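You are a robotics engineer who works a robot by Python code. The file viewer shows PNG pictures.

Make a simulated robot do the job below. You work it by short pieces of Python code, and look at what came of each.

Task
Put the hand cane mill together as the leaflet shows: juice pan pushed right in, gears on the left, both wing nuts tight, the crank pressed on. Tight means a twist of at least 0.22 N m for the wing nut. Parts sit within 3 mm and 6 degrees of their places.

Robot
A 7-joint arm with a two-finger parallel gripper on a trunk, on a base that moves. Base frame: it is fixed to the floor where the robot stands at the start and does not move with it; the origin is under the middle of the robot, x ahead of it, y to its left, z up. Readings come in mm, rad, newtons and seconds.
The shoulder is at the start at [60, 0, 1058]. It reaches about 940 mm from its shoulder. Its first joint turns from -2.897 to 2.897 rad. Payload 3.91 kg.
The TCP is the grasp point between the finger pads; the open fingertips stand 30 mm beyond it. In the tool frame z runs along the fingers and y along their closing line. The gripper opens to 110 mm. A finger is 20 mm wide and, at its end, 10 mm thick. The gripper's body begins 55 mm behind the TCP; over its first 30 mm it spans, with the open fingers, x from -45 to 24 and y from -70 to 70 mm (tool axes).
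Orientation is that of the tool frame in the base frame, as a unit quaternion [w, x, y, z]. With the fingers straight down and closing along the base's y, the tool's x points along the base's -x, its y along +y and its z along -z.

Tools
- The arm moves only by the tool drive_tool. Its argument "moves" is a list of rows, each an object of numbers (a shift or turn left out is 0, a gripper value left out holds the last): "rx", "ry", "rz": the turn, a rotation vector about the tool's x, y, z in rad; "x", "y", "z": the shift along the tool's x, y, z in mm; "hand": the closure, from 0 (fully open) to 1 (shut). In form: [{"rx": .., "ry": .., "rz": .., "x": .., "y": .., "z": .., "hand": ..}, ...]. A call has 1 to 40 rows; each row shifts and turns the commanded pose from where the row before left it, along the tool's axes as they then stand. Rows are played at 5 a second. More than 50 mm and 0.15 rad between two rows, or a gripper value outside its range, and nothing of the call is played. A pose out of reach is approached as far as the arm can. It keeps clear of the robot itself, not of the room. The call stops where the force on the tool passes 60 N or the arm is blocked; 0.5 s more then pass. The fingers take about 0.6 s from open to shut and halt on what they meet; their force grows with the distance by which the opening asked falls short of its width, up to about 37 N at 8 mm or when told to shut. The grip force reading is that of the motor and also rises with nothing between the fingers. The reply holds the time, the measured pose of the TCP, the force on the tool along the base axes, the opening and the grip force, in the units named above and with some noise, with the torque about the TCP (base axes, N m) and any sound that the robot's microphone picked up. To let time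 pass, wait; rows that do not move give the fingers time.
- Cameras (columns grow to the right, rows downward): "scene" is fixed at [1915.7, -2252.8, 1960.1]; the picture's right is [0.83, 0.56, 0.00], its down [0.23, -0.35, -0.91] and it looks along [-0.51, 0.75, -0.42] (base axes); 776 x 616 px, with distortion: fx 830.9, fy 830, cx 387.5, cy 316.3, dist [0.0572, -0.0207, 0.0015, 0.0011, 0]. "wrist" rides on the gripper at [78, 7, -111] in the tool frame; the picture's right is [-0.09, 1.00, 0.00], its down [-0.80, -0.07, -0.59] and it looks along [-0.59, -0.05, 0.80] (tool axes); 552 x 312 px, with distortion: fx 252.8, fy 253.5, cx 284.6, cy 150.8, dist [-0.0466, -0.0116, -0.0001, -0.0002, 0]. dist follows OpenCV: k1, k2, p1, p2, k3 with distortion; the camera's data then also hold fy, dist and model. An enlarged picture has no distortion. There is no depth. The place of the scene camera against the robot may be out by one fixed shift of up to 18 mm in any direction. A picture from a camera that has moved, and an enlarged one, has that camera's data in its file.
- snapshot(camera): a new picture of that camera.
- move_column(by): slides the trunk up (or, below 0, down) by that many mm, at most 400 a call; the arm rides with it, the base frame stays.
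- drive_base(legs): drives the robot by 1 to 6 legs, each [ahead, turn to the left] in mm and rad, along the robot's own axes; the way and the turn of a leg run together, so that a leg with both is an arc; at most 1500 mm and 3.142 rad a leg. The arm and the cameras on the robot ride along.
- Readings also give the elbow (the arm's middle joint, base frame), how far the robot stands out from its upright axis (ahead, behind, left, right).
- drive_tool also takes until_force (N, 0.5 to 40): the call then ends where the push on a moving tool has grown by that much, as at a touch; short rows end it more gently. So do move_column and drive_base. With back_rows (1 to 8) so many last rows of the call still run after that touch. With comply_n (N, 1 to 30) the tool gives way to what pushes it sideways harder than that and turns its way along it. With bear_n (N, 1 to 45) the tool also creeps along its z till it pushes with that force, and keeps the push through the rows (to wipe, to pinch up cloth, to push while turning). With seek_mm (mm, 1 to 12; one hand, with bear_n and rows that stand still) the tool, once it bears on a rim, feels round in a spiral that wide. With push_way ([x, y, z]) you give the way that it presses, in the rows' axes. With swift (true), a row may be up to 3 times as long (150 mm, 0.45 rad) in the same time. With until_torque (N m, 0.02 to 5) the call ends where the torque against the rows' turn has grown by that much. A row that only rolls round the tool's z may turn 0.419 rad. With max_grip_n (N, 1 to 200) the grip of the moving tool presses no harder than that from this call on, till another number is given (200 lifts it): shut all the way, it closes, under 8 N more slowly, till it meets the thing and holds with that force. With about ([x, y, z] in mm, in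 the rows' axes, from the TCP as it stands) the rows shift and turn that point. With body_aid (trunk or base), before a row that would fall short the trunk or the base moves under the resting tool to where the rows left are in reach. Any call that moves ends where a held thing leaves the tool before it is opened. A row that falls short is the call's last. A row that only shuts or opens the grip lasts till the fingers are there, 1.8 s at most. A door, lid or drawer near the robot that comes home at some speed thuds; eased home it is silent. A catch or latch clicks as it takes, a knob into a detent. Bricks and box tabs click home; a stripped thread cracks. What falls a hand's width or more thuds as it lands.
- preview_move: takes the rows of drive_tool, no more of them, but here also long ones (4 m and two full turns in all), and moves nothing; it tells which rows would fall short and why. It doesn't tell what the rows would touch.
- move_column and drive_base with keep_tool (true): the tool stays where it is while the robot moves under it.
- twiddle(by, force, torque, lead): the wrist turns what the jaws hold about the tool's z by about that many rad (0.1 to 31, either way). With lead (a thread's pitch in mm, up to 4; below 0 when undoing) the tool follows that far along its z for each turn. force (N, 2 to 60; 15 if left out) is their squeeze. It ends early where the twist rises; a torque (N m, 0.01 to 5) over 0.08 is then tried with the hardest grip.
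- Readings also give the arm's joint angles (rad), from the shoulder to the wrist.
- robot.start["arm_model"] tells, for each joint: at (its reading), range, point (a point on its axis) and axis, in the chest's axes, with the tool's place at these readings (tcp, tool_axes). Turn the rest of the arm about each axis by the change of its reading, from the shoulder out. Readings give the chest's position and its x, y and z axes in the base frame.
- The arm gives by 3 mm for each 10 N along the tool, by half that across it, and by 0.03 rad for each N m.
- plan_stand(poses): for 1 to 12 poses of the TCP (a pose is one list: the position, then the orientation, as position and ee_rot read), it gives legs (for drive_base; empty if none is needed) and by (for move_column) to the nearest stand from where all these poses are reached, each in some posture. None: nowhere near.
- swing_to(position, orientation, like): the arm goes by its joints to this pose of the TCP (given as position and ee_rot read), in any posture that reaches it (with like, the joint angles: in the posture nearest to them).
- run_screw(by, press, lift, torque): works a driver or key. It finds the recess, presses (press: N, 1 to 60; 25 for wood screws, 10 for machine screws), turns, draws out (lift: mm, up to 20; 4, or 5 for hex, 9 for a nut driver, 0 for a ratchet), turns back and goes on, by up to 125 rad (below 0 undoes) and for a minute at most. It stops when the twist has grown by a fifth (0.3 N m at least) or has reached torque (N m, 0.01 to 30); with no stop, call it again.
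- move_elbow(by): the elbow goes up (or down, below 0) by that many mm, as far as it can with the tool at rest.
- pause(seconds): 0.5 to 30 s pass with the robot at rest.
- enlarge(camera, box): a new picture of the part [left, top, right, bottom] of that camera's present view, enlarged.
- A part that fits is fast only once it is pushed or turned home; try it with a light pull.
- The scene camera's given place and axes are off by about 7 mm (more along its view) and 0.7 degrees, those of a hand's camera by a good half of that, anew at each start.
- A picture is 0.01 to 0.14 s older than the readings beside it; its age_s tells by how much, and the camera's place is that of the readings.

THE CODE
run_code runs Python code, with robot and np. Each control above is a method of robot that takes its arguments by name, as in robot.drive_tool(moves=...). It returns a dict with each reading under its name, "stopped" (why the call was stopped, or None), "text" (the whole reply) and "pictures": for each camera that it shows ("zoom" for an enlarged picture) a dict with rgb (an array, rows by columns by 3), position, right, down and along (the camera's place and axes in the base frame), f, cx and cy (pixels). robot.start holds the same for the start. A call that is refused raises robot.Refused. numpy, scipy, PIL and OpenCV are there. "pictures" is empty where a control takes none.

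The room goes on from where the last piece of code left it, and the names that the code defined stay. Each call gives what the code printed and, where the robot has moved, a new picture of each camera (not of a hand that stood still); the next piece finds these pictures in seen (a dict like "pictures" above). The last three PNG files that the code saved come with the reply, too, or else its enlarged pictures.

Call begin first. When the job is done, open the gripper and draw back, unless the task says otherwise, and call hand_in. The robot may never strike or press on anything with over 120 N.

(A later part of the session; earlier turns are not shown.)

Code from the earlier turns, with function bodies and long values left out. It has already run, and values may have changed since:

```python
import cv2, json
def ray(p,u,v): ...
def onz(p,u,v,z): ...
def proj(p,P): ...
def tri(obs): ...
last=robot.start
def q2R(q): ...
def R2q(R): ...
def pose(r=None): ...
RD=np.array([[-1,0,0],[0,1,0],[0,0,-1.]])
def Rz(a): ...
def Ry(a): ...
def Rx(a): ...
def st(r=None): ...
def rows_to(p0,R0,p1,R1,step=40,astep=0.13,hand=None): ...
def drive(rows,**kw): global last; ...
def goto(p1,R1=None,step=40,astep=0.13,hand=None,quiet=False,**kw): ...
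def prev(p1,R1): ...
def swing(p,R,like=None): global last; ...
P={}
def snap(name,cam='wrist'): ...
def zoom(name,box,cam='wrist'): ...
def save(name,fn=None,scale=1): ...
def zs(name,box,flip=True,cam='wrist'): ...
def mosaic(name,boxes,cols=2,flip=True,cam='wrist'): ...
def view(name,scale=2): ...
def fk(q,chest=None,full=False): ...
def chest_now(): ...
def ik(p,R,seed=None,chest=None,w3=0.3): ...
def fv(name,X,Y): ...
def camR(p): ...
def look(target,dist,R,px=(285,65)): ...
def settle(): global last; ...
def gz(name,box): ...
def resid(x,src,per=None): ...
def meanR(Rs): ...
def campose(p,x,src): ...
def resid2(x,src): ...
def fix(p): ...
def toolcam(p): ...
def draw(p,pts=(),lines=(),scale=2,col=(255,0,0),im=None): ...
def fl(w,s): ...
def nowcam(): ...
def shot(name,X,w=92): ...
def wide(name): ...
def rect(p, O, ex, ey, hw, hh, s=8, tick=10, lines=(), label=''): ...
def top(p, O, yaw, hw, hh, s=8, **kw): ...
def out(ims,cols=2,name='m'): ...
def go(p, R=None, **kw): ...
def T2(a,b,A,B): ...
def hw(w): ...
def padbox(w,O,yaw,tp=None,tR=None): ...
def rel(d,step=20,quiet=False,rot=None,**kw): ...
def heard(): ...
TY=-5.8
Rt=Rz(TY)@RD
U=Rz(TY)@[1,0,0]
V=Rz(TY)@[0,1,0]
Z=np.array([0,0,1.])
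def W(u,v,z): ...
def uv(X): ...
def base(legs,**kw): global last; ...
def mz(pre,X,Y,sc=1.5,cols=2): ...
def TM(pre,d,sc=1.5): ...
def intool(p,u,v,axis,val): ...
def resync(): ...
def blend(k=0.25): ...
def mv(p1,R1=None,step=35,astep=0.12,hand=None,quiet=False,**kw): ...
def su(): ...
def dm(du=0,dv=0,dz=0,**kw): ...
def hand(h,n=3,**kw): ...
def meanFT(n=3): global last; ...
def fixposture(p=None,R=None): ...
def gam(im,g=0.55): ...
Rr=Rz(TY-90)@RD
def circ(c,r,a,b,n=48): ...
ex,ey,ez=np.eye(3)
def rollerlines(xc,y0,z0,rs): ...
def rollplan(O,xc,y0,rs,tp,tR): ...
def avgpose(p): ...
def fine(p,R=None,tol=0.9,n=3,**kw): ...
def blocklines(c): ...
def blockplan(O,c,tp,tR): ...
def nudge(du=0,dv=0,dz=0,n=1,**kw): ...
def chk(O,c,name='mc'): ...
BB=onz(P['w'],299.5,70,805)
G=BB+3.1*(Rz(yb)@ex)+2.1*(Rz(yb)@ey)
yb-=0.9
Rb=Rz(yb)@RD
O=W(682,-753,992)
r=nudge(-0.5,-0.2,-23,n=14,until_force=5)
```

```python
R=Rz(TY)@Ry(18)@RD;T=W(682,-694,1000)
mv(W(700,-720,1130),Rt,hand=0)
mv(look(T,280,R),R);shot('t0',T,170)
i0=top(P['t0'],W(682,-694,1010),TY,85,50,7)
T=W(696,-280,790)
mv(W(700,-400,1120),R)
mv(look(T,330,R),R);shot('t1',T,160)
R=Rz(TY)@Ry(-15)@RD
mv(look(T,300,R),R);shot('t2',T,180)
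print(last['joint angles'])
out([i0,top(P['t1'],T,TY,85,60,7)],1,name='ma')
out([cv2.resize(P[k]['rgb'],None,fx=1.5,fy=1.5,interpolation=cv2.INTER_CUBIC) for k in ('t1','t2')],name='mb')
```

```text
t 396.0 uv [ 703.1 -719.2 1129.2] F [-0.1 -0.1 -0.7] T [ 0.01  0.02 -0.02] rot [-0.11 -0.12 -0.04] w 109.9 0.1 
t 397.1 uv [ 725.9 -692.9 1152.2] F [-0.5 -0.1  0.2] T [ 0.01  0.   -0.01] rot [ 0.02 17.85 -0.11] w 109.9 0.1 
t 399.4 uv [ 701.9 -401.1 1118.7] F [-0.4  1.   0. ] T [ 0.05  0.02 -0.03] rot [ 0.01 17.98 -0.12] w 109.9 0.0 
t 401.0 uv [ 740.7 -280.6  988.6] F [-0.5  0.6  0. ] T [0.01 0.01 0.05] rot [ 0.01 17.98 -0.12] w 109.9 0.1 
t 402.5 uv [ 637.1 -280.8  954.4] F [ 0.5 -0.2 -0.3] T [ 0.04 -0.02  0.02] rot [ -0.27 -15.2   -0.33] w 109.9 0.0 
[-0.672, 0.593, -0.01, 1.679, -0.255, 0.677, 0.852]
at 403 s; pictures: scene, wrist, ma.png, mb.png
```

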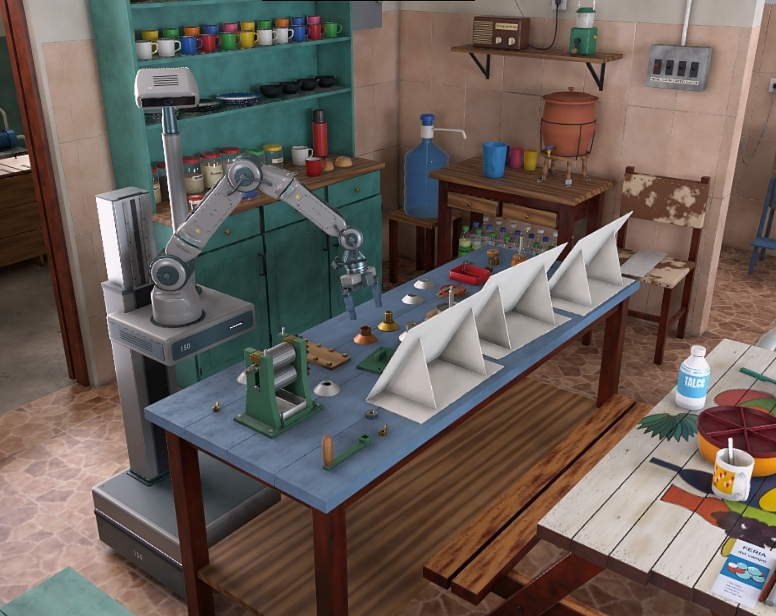

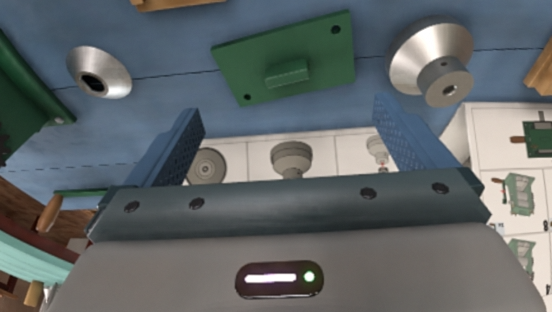

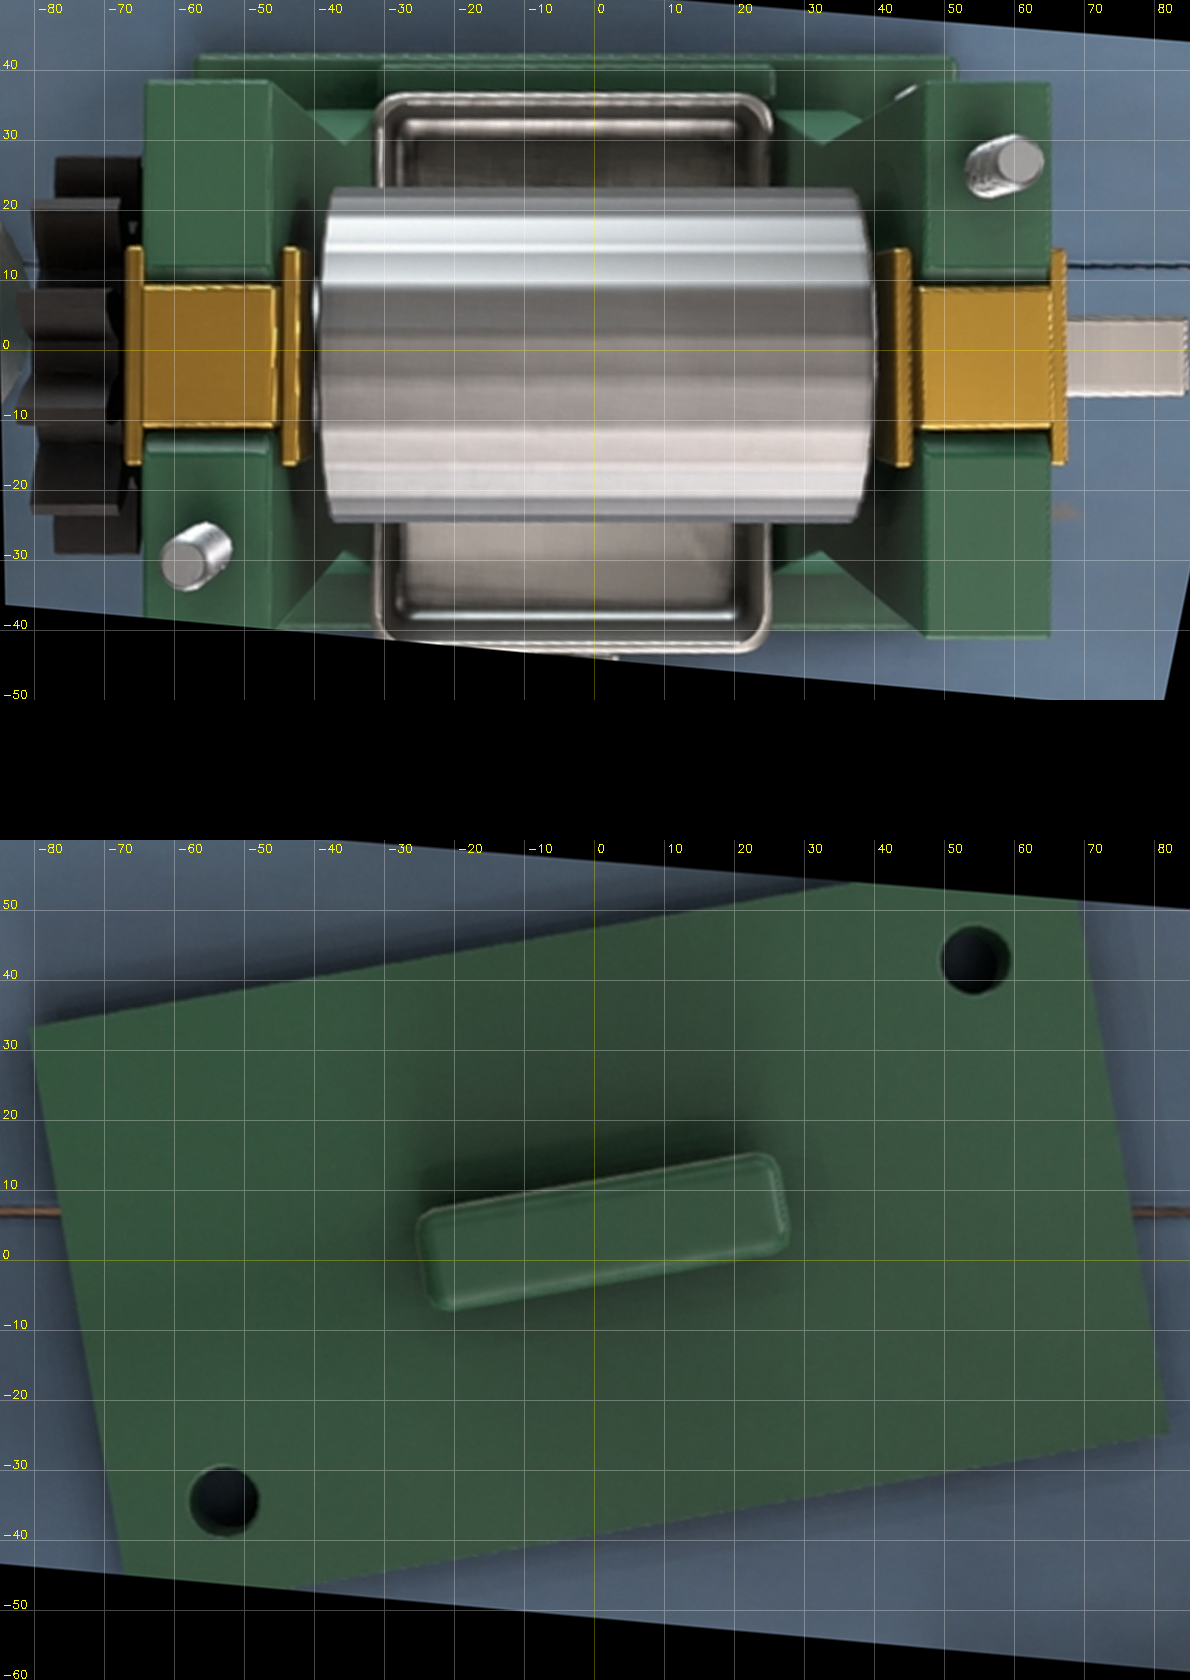

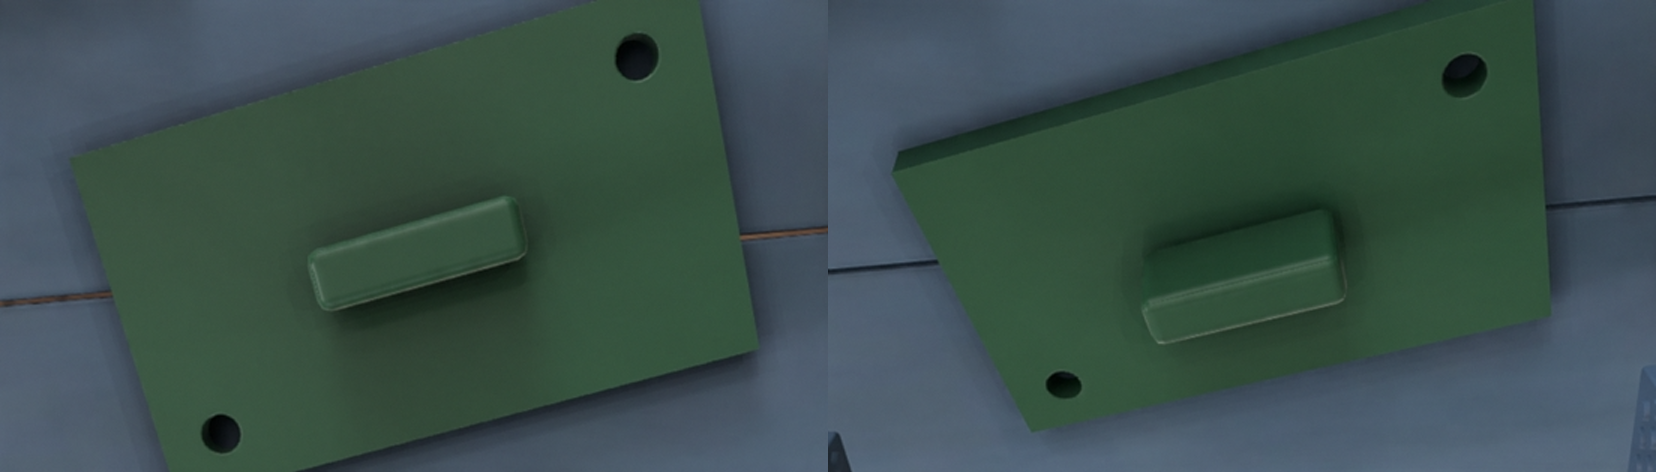

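```python
P['u0']=P['t1'];P['u1']=P['t2']
TP=TM('u',dict(hL=[(636,57),(1464,75)],hR=[(221,433),(1063,385)],c1=[(70,157),(892,172)],c2=[(757,349),(1550,316)],ht1=[(332,308),(1162,343)],ht2=[(522,256),(1342,301)]))
PC=W(700.3,-280.7,788);yp=TY+10.15;Rpl=Rz(yp-90)@RD
mv(PC+[0,0,190],Rpl,hand=hw(40))
mv(PC+[0,0,85],Rpl)
print(last['joint angles'])
shot('b3',PC+W(0,22,0),200)
out([top(P['b3'],PC+[0,0,22],yp,80,50,7,tick=10,lines=padbox(last['grip_width'],PC,yp,*avgpose(P['b3'])))],name='mg')
```

```text
hL [ 661.4 -227.5  788.4] [0.6 0.6]
hR [ 738.8 -335.   788.4] [0.5 0.5]
c1 [ 671.  -362.3  788.6] [0.2 0.2]
c2 [ 729.5 -199.8  788.5] [0.6 0.6]
ht1 [ 710.2 -302.   810.9] [0.8 0.8]
ht2 [ 702.7 -257.4  810.6] [0.4 0.4]
t 405.3 uv [ 702.  -278.7  978.4] F [-1.   0.9  0.2] T [-0.02 -0.04 -0.01] rot [  0.12   0.01 -79.99] w 39.8 0.0 
t 407.2 uv [ 700.1 -281.2  873. ] F [0.5 0.8 0.2] T [-0.02  0.02  0.01] rot [ -0.13   0.12 -79.74] w 39.8 0.2 
[-0.651, 0.932, -0.178, 1.279, 0.178, 0.946, 1.831]
at 407 s; pictures: scene, wrist, mg.png
```

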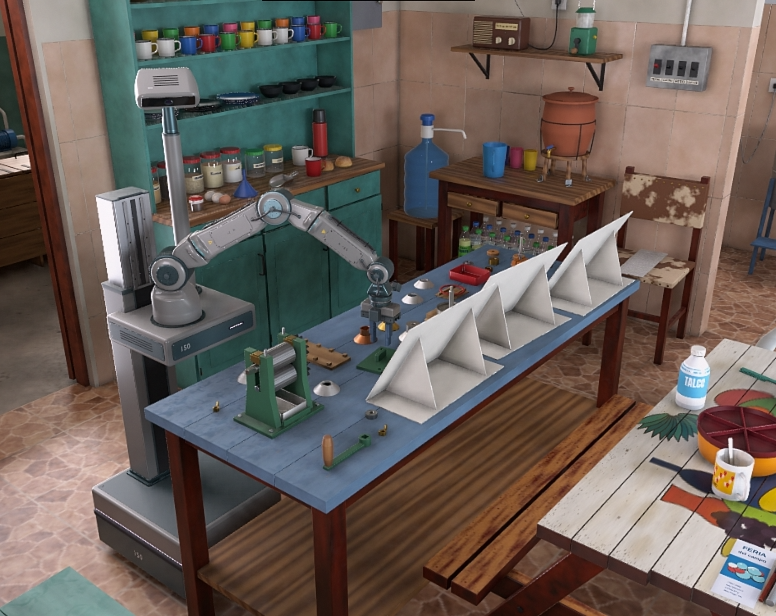

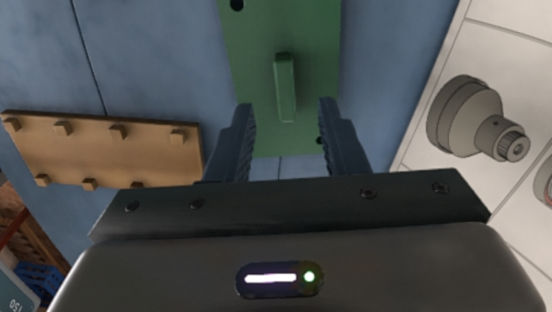

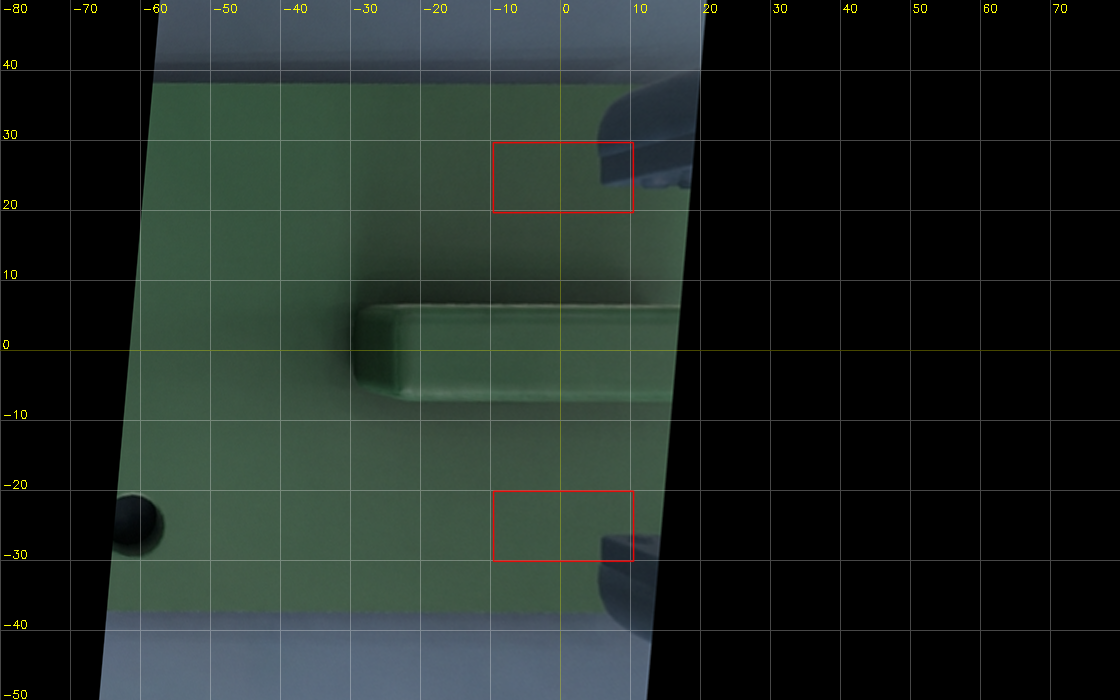

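```python
G=W(700.3,-280.7,822.5)
mv(G,Rpl,step=8,until_force=5);fine(G,Rpl,n=2,tol=1.3)
hand(1,4,max_grip_n=200)
gzp=pose()[0][2]
dm(0,0,30,step=8);meanFT(1)
mv(W(690,-300,1090),Rpl,step=30)
mv(W(681,-695,1090),Rr,step=30)
print(last['joint angles'],gzp)
shot('g1',pose()[0]+W(-10,50,-34),170)
zt=gzp-788.5
out([rect(toolcam(P['g1']),[45,0,zt],-ey,ex,55,35,10,tick=5)],name='mg')
```

```text
t 409.7 uv [ 701.5 -279.7  823. ] F [ 0.1  0.1 -0.8] T [-0.01 -0.03 -0.01] rot [ -0.13   0.12 -79.74] w 39.8 0.0 
t 410.8 uv [ 699.4 -280.6  822.5] F [0.7 0.4 0. ] T [-0.01  0.01  0.01] rot [ -0.13   0.12 -79.74] w 39.8 0.0 
t 412.0 uv [ 699.8 -280.6  822.3] F [-0.8 -1.5  0.9] T [ 0.01 -0.01 -0.02] rot [ -0.13   0.12 -79.9 ] w 13.7 37.4 
t 413.2 uv [ 702.4 -279.9  852.8] F [ 0.6 -0.2 -7.5] T [ 0.   -0.03  0.02] rot [  0.     0.   -79.74] w 13.7 37.1 
mean F [-0.06 -0.08 -7.07] T [-0.02  -0.002  0.04 ] at [ 702.5 -279.9  852.5]
t 415.7 uv [ 689.1 -301.3 1087.7] F [ 0.5 -0.  -7.4] T [-0.01 -0.02  0.02] rot [  0.     0.   -79.74] w 13.7 36.8 
t 419.0 uv [ 679.2 -696.2 1089.2] F [ 1.1 -0.2 -7.3] T [0.01 0.02 0.  ] rot [ -0.01   0.13 -90.04] w 13.7 36.8 
[-0.117, 0.431, -0.387, 1.546, 0.169, 1.199, 1.271] 822.3
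at 419 s; pictures: scene, wrist, mg.png
```

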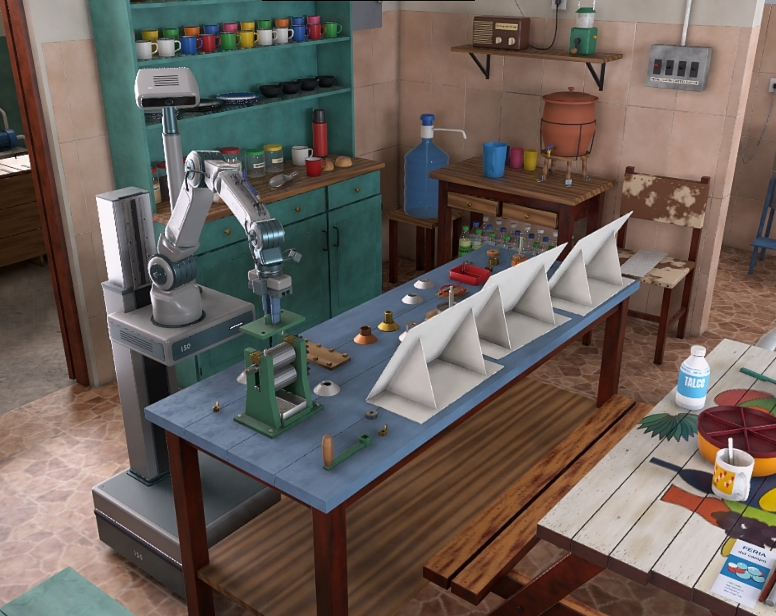

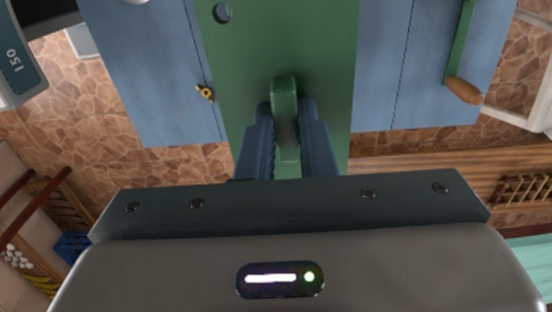

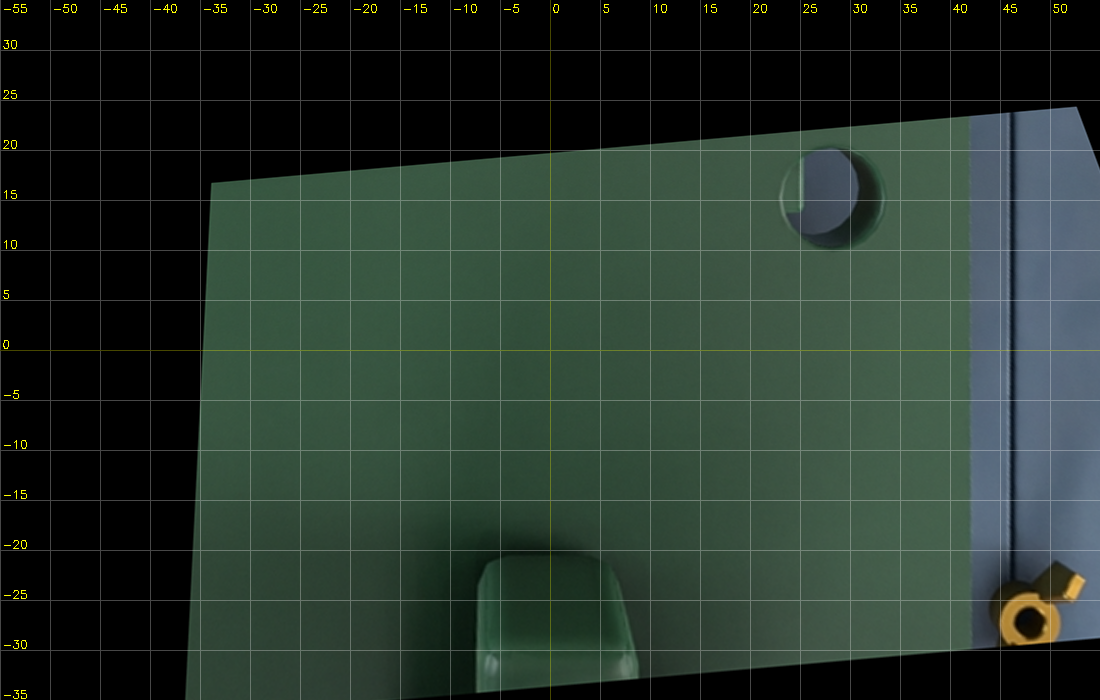

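```python
mv(W(681,-695.3,1056),Rr,step=8,until_force=5);fine(W(681,-695.3,1056),Rr,n=2,tol=1.2)
def holechk():
    tp,tR=pose();shot('g1',tp+tR@[60,-28,40],92);p=P['g1'];tp,tR=avgpose(p);print(uv(tp))
    zt_=tp[2]-1010
    i=rect(toolcam(p),[60.2,-28.2,zt_],-ey,ex,15,15,20,tick=2,lines=[circ([0,0],3.3,[1,0],[0,1]),circ([0,0],5,[1,0],[0,1])]);return gam(i,0.8)
out([holechk()],name='mg')
zs('s1',[230,310,330,385],False,'scene')
```

```text
t 420.9 uv [ 681.2 -696.4 1054.9] F [-0.8  0.2 -8.4] T [-0.03 -0.   -0.02] rot [ -0.01   0.13 -90.04] w 13.7 36.6 
t 422.1 uv [ 682.2 -694.7 1055.8] F [ 0.3 -0.1 -7.9] T [-0.01 -0.03 -0.03] rot [ -0.01   0.13 -90.04] w 13.7 37.1 
[ 682.305 -694.148 1055.802]
s1 (616, 776, 3)
at 422 s; pictures: scene, wrist, mg.png, s1.png
```

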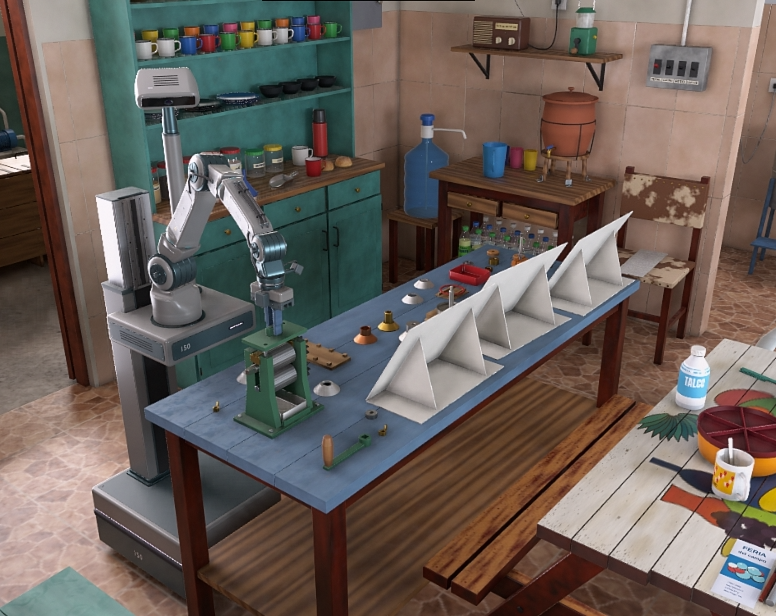

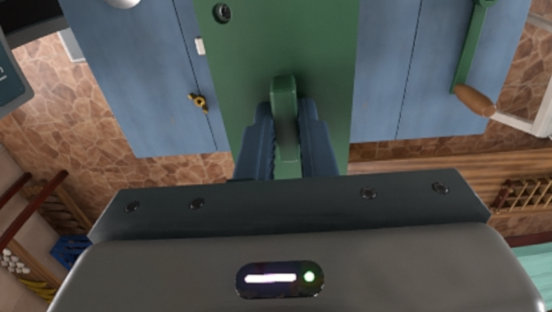

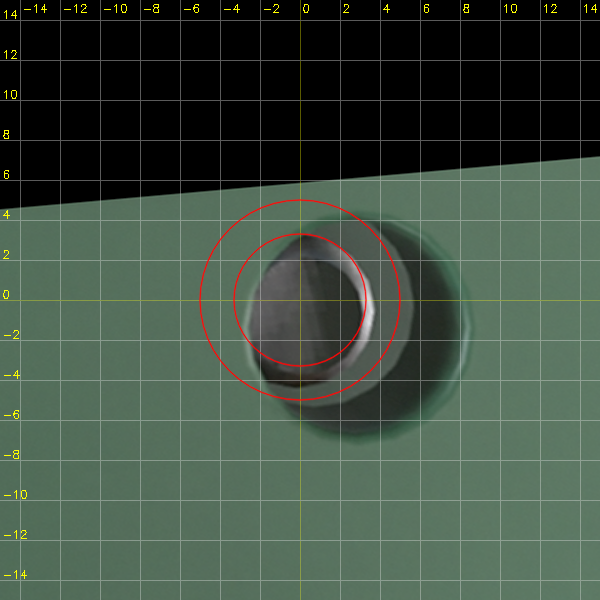

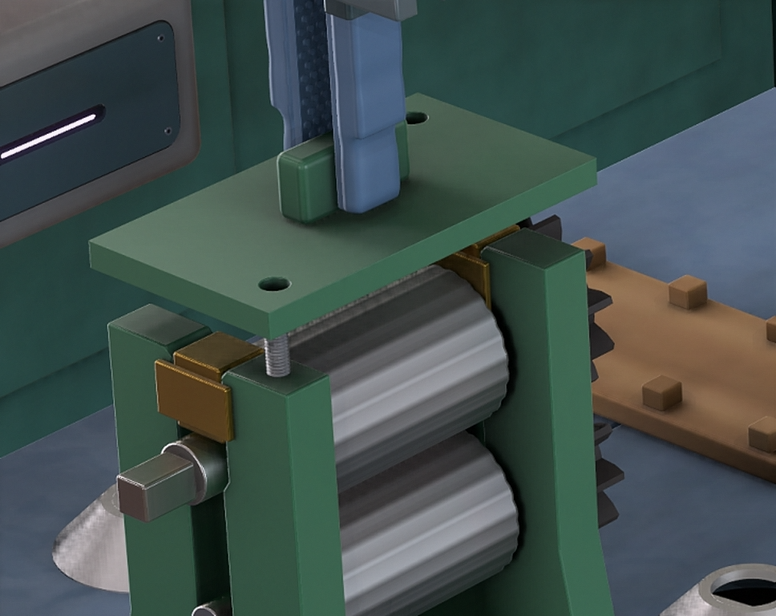

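```python
r=nudge(0,-0.3,-27,n=18,until_force=6);F,T=meanFT(1)
zs('s1',[230,310,330,385],False,'scene')
```

```text
t 426.2 uv [ 682.2 -695.3 1034.7] F [ 0.3 -0.6 -5.1] T [0.13 0.04 0.01] rot [  0.13   0.01 -90.04] w 13.7 37.0 stopped in row 18: the force on the tool changed by as much as was ask
mean F [-0.19 -0.15 -4.97] T [0.076 0.048 0.02 ] at [ 682.2 -695.3 1034.7]
s1 (616, 776, 3)
at 427 s; pictures: scene, wrist, s1.png
```

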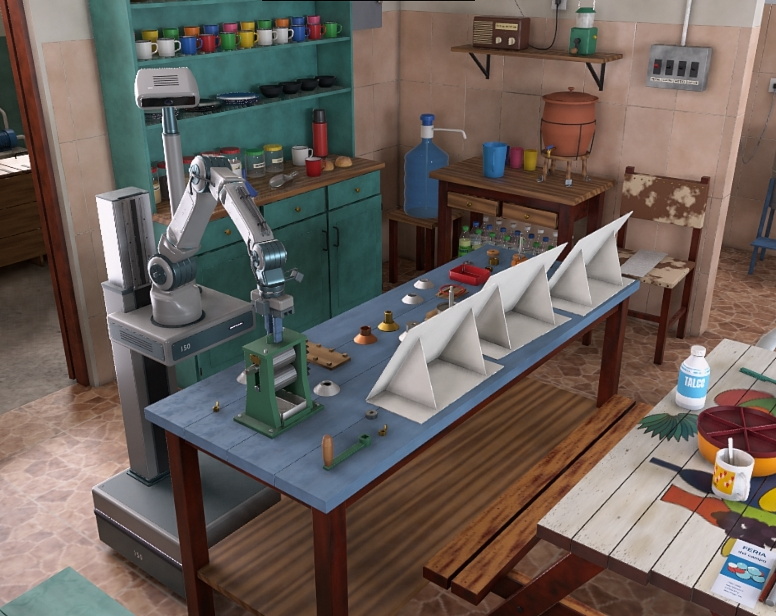

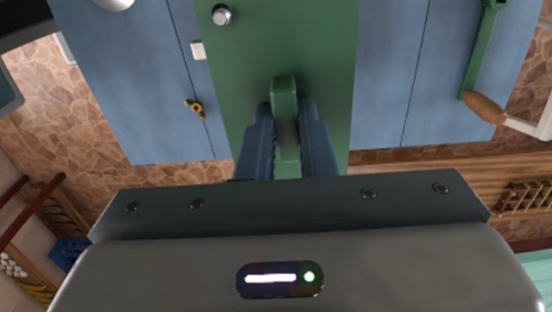

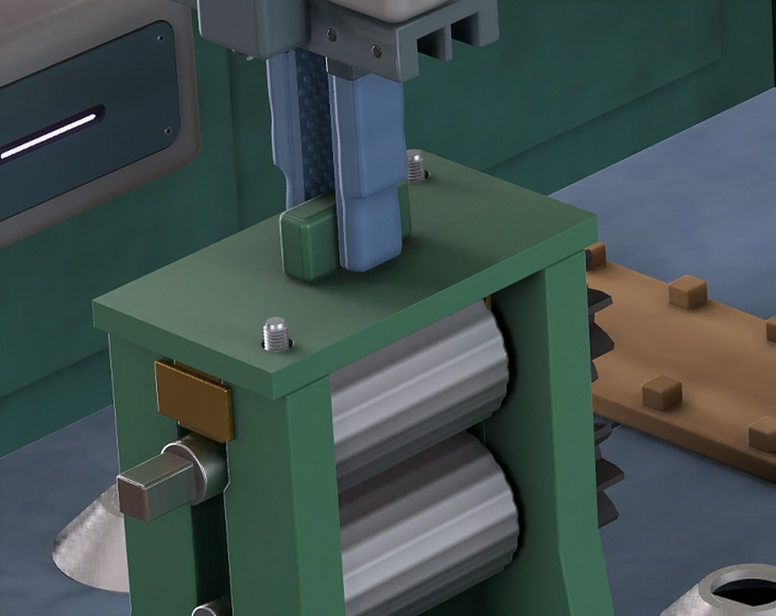

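```python
nudge(0,0,-2.5);meanFT(1)
hand(hw(40),3)
resync();dm(0,0,70)
N1=onz(seen['wrist'],194,107,790);print(uv(N1))
mv(W(560,-760,1100),Rz(TY-45)@RD,hand=0)
R=Rz(TY)@Ry(18)@RD;mv(look(N1,330,R)+W(-20,0,0),Rt);
R=Rz(TY)@Ry(-5)@RD
mv(look(N1,230,R),R);shot('n0',N1,92);print(last['joint angles'])
R=Rz(TY-70)@Ry(-10)@RD
mv(look(N1,230,R),R);shot('n1',N1,92);print(last['joint angles'])
out([cv2.resize(P[k]['rgb'],None,fx=1.5,fy=1.5,interpolation=cv2.INTER_CUBIC) for k in ('n0','n1')],name='mb')
```

```text
t 427.1 uv [ 682.2 -695.3 1034.7] F [ 1.  -1.1 -0.6] T [-0.22 -0.03 -0.04] rot [  0.13   0.01 -90.04] w 13.7 36.8 
mean F [ 1.19 -1.79 -0.47] T [0.339 0.024 0.   ] at [ 682.1 -695.3 1034.7]
t 429.4 uv [ 682.4 -695.2 1034.6] F [-0.   1.2  0.5] T [ 0.03  0.   -0.01] rot [  0.13   0.01 -90.04] w 39.6 0.0 
t 430.4 uv [ 680.9 -694.2 1101.7] F [-0.4 -0.3 -0.5] T [ 0.04  0.02 -0.02] rot [  0.13   0.01 -90.04] w 39.6 0.0 
[ 532.271 -780.538  790.   ]
t 432.1 uv [ 557.5 -758.3 1098.1] F [-1.1 -0.5  0.5] T [0.02 0.01 0.01] rot [  0.01  -0.24 -45.28] w 109.7 0.1 
t 434.0 uv [ 554.  -779.1  988. ] F [-0.5  0.6  0.3] T [0.02 0.01 0.03] rot [0.11 0.12 0.18] w 109.7 0.0 
t 435.0 uv [ 529.4 -782.3  895. ] F [ 0.2 -0.2  0.8] T [-0.01 -0.   -0.03] rot [-0.44 -4.96  0.06] w 109.7 0.0 
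[0.33, 0.422, -0.143, 2.224, 0.222, 0.428, -0.661]
t 437.6 uv [ 526.  -772.5  897.8] F [ 0.4  0.3 -0.7] T [ 0.01 -0.01 -0.04] rot [ -6.4   -9.01 -69.97] w 109.7 0.0 
[-0.218, 0.476, -0.653, 2.274, 0.398, 0.384, 0.497]
at 438 s; pictures: scene, wrist, mb.png
```

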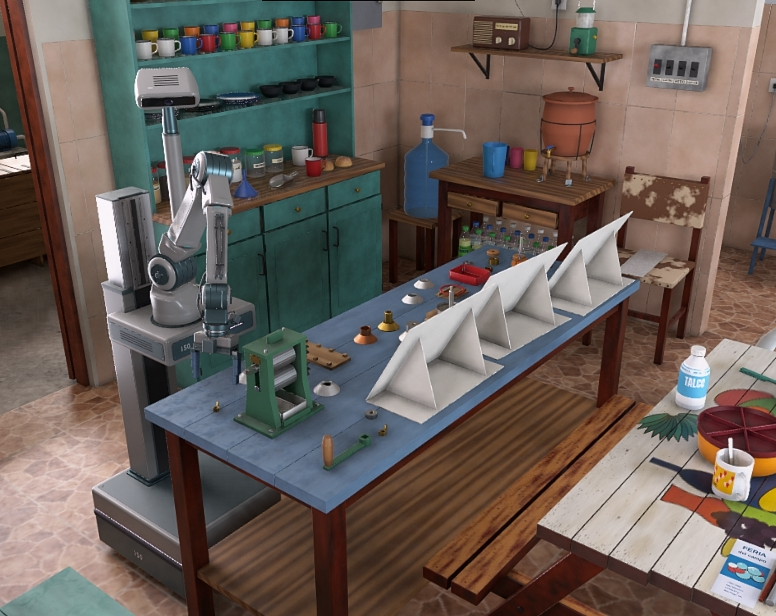

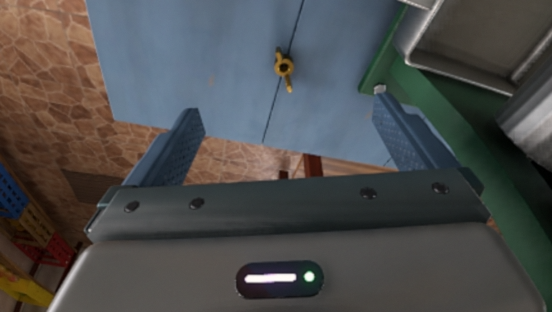

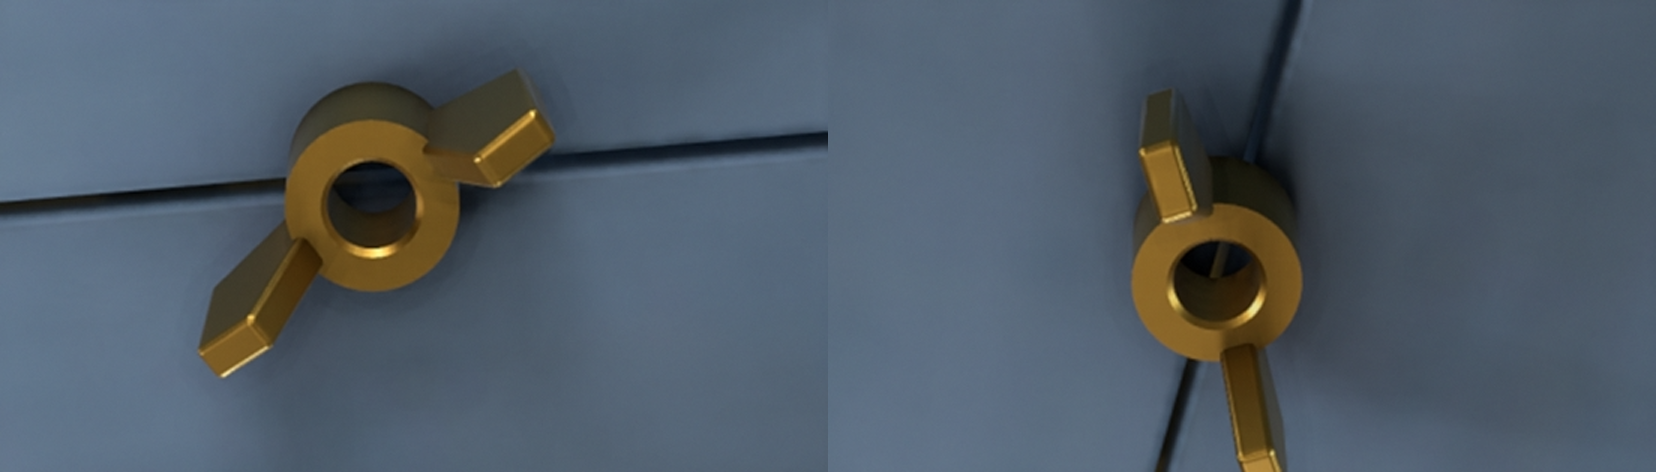

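```python
NP=TM('n',dict(hub=[(373,206),(1217,282)],o1=[(534,111),(1142,149)],o2=[(554,139),(1176,141)],i1=[(476,160),(1166,223)],i2=[(497,187),(1196,217)],
  b1=[(251,317),(1241,463)],b2=[(271,347),(1276,457)]))
N1=W(*NP['hub'])
d=W(*((NP['b1']+NP['b2'])/2-(NP['o1']+NP['o2'])/2));yn=np.degrees(np.arctan2(d[1],d[0]));print(yn-TY)
e=Rz(yn)@ex
out([top(P['n0'],N1,yn,25,25,12,tick=5),top(P['n1'],N1,yn,25,25,12,tick=5),rect(P['n0'],N1,e,Z,25,25,12,tick=5)],3,name='mb')
```

```text
hub [ 529.8 -786.   791.7] [0.3 0.3]
o1 [ 518.7 -770.6  800.8] [0.3 0.3]
o2 [ 521.3 -769.   801. ] [0.4 0.4]
i1 [ 522.2 -776.   802.2] [0.4 0.4]
i2 [ 524.5 -774.3  803. ] [0.4 0.4]
b1 [ 535.  -798.   802.8] [0.6 0.6]
b2 [ 538.2 -796.5  802.8] [0.6 0.6]
-58.85821003047319
at 438 s; pictures: mb.png
```

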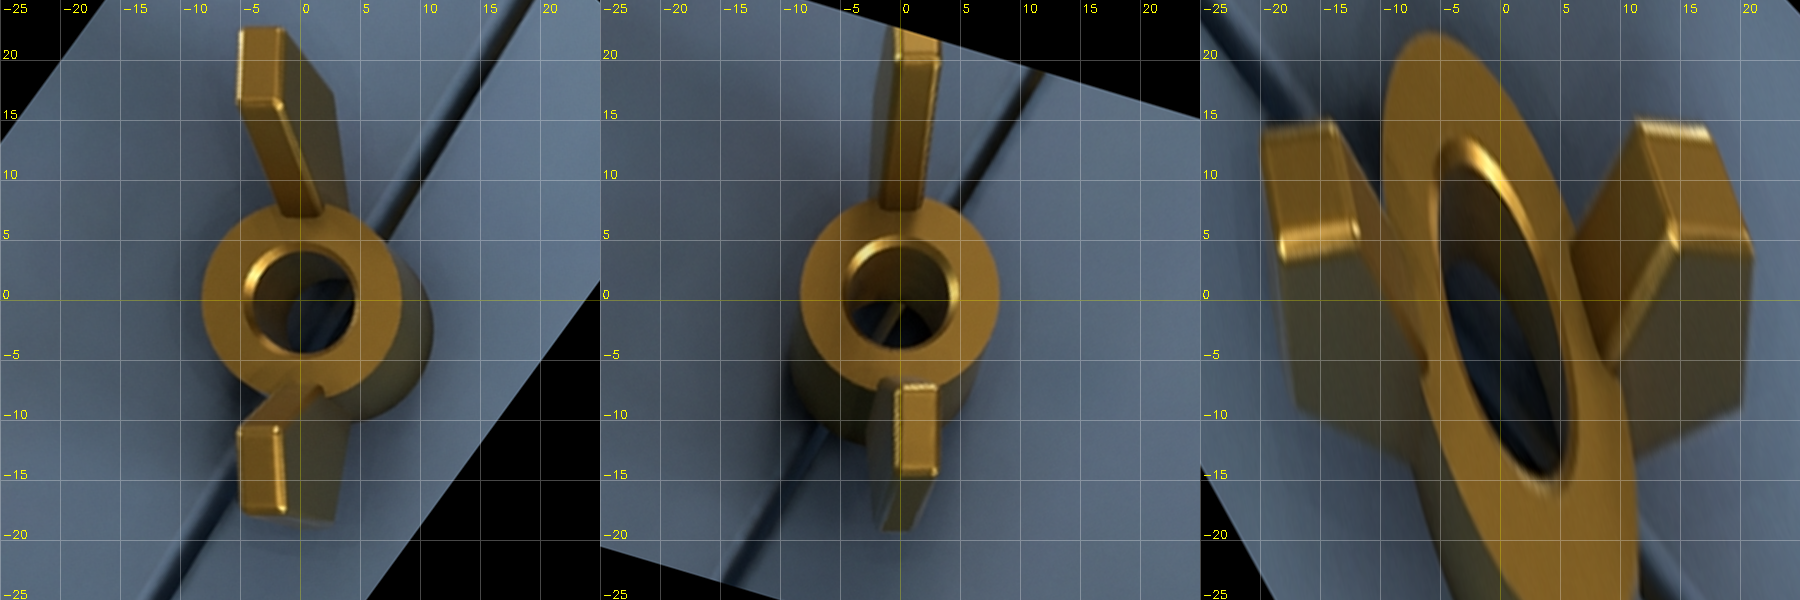

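```python
Rn1=Rz(yn)@RD
mv(W(529.8,-786,890),Rn1,hand=hw(34))
mv(W(529.8,-786,848),Rn1,step=15);print(last['joint angles'])
shot('b3',N1,92)
out([top(P['b3'],N1,yn,35,30,10,tick=5,lines=padbox(last['grip_width'],N1,yn,*avgpose(P['b3'])))],name='mg')
```

```text
t 438.5 uv [ 531.2 -785.5  889.7] F [0.1 0.1 0.9] T [0.01 0.01 0.  ] rot [ -0.25   0.11 -58.78] w 33.7 0.0 
t 439.5 uv [ 529.7 -785.8  849.6] F [-0.5  0.4  0.8] T [ 0.02  0.04 -0.02] rot [ -0.25   0.11 -58.78] w 33.7 0.1 
[0.094, 0.597, -0.412, 2.171, 0.518, 0.469, 0.112]
at 439 s; pictures: scene, wrist, mg.png
```

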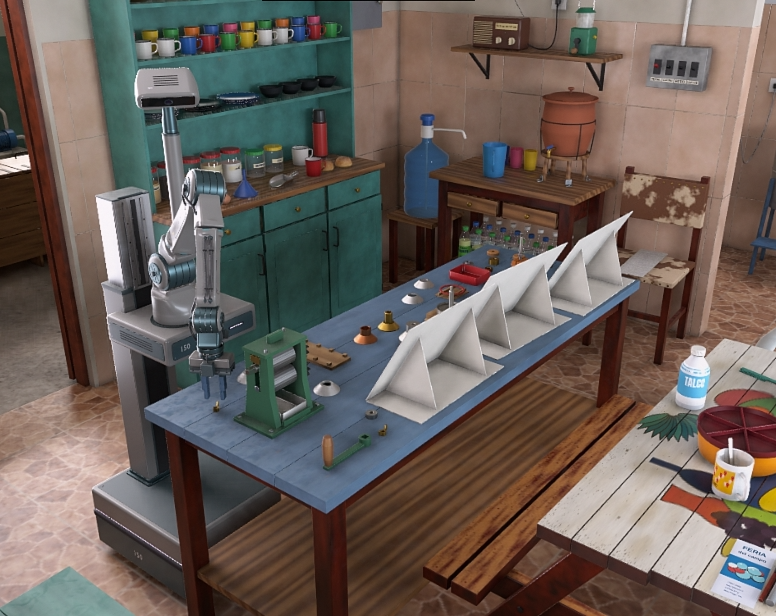

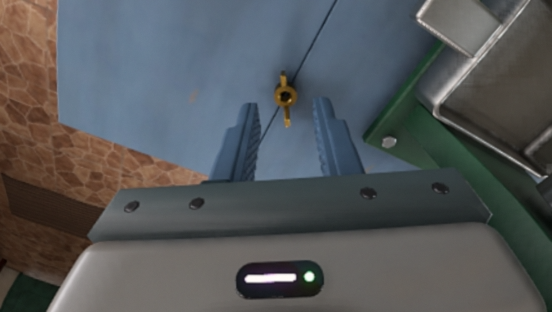

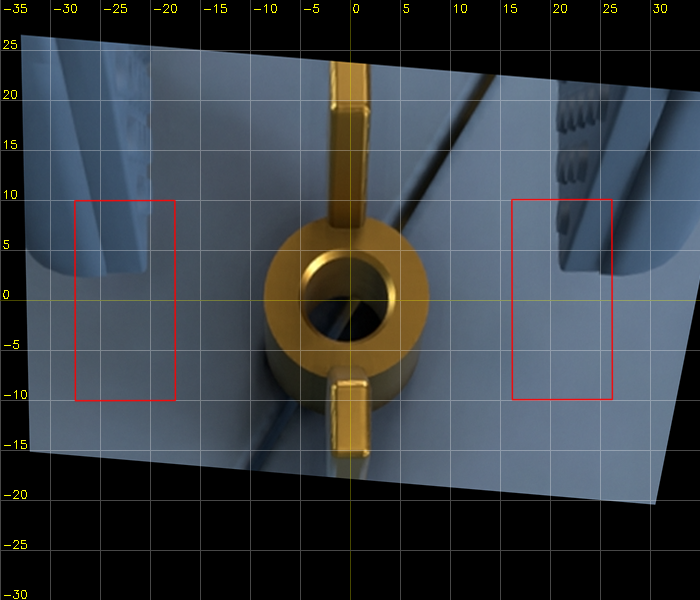

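```python
G=W(529.8,-786,813)
mv(G,Rn1,step=8,until_force=5);fine(G,Rn1,n=2,tol=1.0)
shot('g0',N1,92)
hand(1,4,max_grip_n=30)
gzp=pose()[0][2]
dm(0,0,40,step=10)
shot('g1',pose()[0]+[0,0,-22],92)
zt=gzp-791.5;print(zt)
def nutimg(p,zt): return rect(toolcam(p),[0,0,zt],-ey,ex,20,25,14,tick=5,lines=[circ([0,0],8.25,[1,0],[0,1]),circ([0,0],4.8,[1,0],[0,1])])
out([nutimg(P['g0'],zt),nutimg(P['g1'],zt)],name='mg')
```

```text
t 441.3 uv [ 531.4 -786.6  811.6] F [-0.1  1.   0. ] T [-0.02 -0.01  0.01] rot [ -0.25   0.11 -58.78] w 33.7 0.0 
t 442.3 uv [ 529.2 -786.2  814.1] F [ 1.1 -0.5 -0.9] T [ 0.02 -0.02  0.  ] rot [ -0.01   0.12 -59.29] w 33.7 0.1 
t 443.8 uv [ 529.7 -785.4  814.2] F [-0.7  0.1  0.9] T [-0.03  0.01 -0.01] rot [ -0.01   0.12 -59.29] w 16.0 29.2 
t 445.1 uv [ 531.2 -784.7  852.2] F [ 0.6  0.9 -0.1] T [-0.02 -0.04  0.02] rot [ -0.01   0.12 -59.29] w 16.0 29.0 
22.700000000000045
at 445 s; pictures: scene, wrist, mg.png
```

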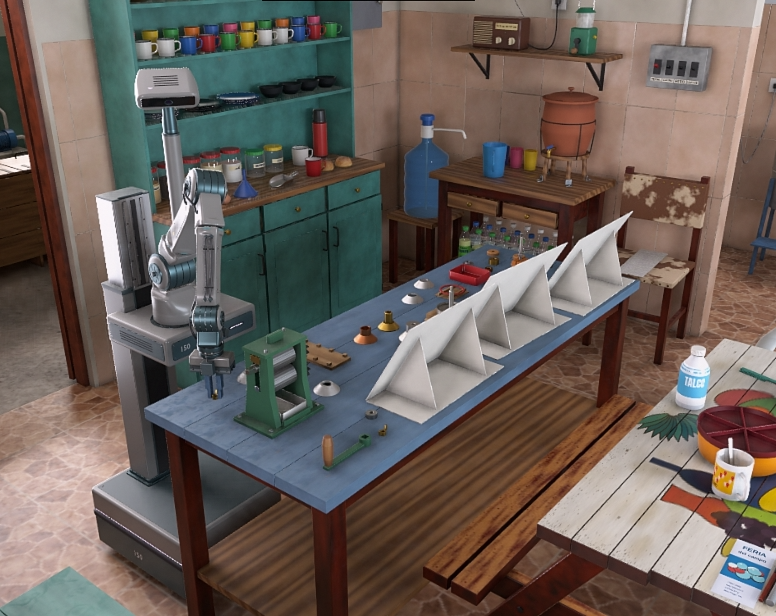

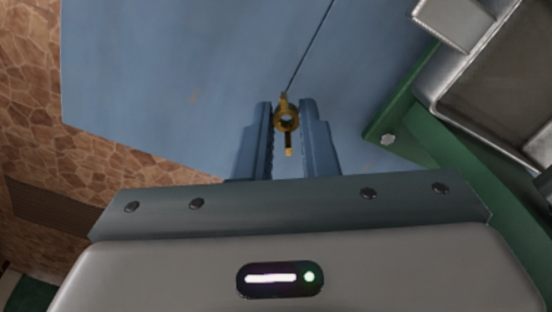

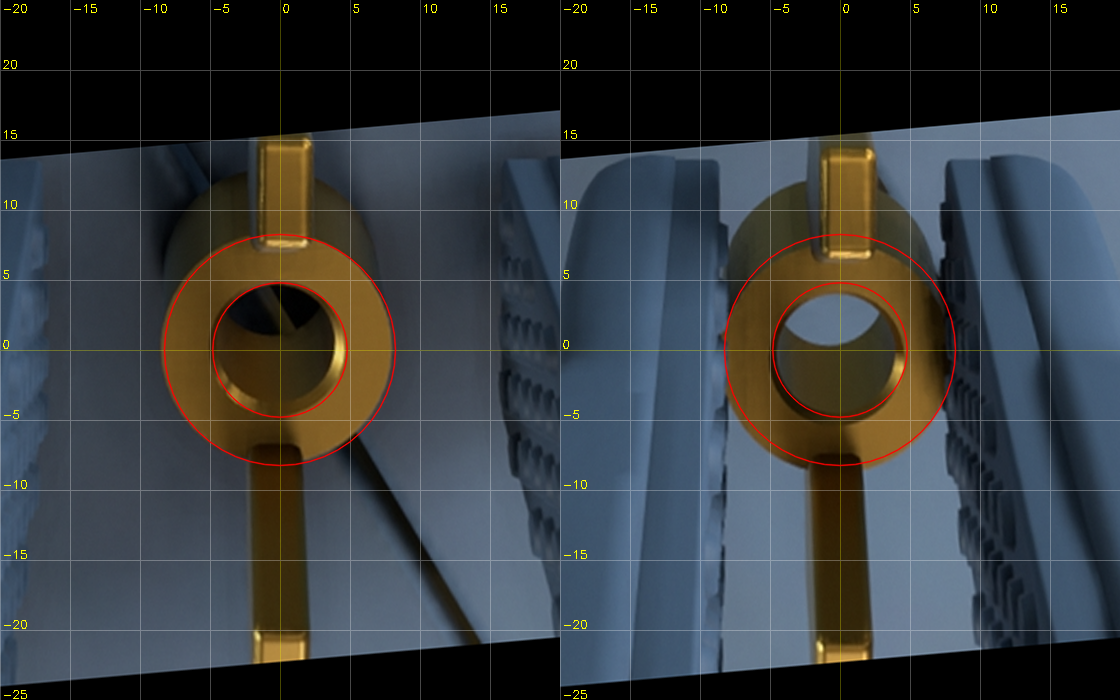

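```python
mv(W(530,-780,1110),Rn1)
SL=W(652.8,-635,1010)
mv(SL+[0,0,100],Rt)
print(last['joint angles'])
def studimg(S,name):
    shot(name,S,92);p=P[name];tp,tR=avgpose(p);X=tp+tR@[-0.5,0.1,34]-S;print('nut at',uv(X+S))
    return top(p,S,TY,15,15,16,tick=2,lines=[circ([-X@V,X@U],3.3,[1,0],[0,1])])
mv(SL+[0,0,66],Rz(TY-30)@RD,step=15);i0=studimg(SL,'s0')
mv(SL+[0,0,66],Rz(TY+60)@RD);i1=studimg(SL,'s1')
mv(SL+[0,0,66],Rz(TY+150)@RD);i2=studimg(SL,'s2')
print(last['joint angles'])
out([i0,i1,i2],3,name='mg')
```

```text
t 447.2 uv [ 530.8 -779.  1109.1] F [ 0.3 -1.   0.6] T [ 0.02  0.   -0.04] rot [ -0.11  -0.13 -59.04] w 16.0 29.0 
t 449.5 uv [ 653.1 -634.5 1110.8] F [-0.1 -0.2  0.4] T [-0.01 -0.    0.  ] rot [-0.11 -0.01 -0.16] w 16.0 29.4 
[-0.284, 0.332, -0.424, 1.634, 0.143, 1.208, -0.169]
t 451.0 uv [ 652.2 -635.8 1075.5] F [-1.  -0.   0.3] T [-0.06 -0.01  0.06] rot [ -0.01   0.12 -30.2 ] w 16.0 28.8 
nut at [ 653.034 -635.292 1040.723]
t 454.1 uv [ 651.8 -634.  1076.1] F [ 0.8  0.7 -0.3] T [-0.01 -0.    0.  ] rot [-0.01  0.24 59.8 ] w 16.0 29.5 
nut at [ 652.319 -633.681 1041.385]
t 457.4 uv [ 652.1 -635.5 1075.2] F [0.5 0.2 0.9] T [-0.01 -0.01 -0.01] rot [ -0.15  -0.01 149.8 ] w 16.0 29.4 
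nut at [ 651.707 -634.47  1041.058]
[0.098, 0.335, 0.063, 1.702, -0.024, 1.103, -2.646]
at 457 s; pictures: scene, wrist, mg.png
```

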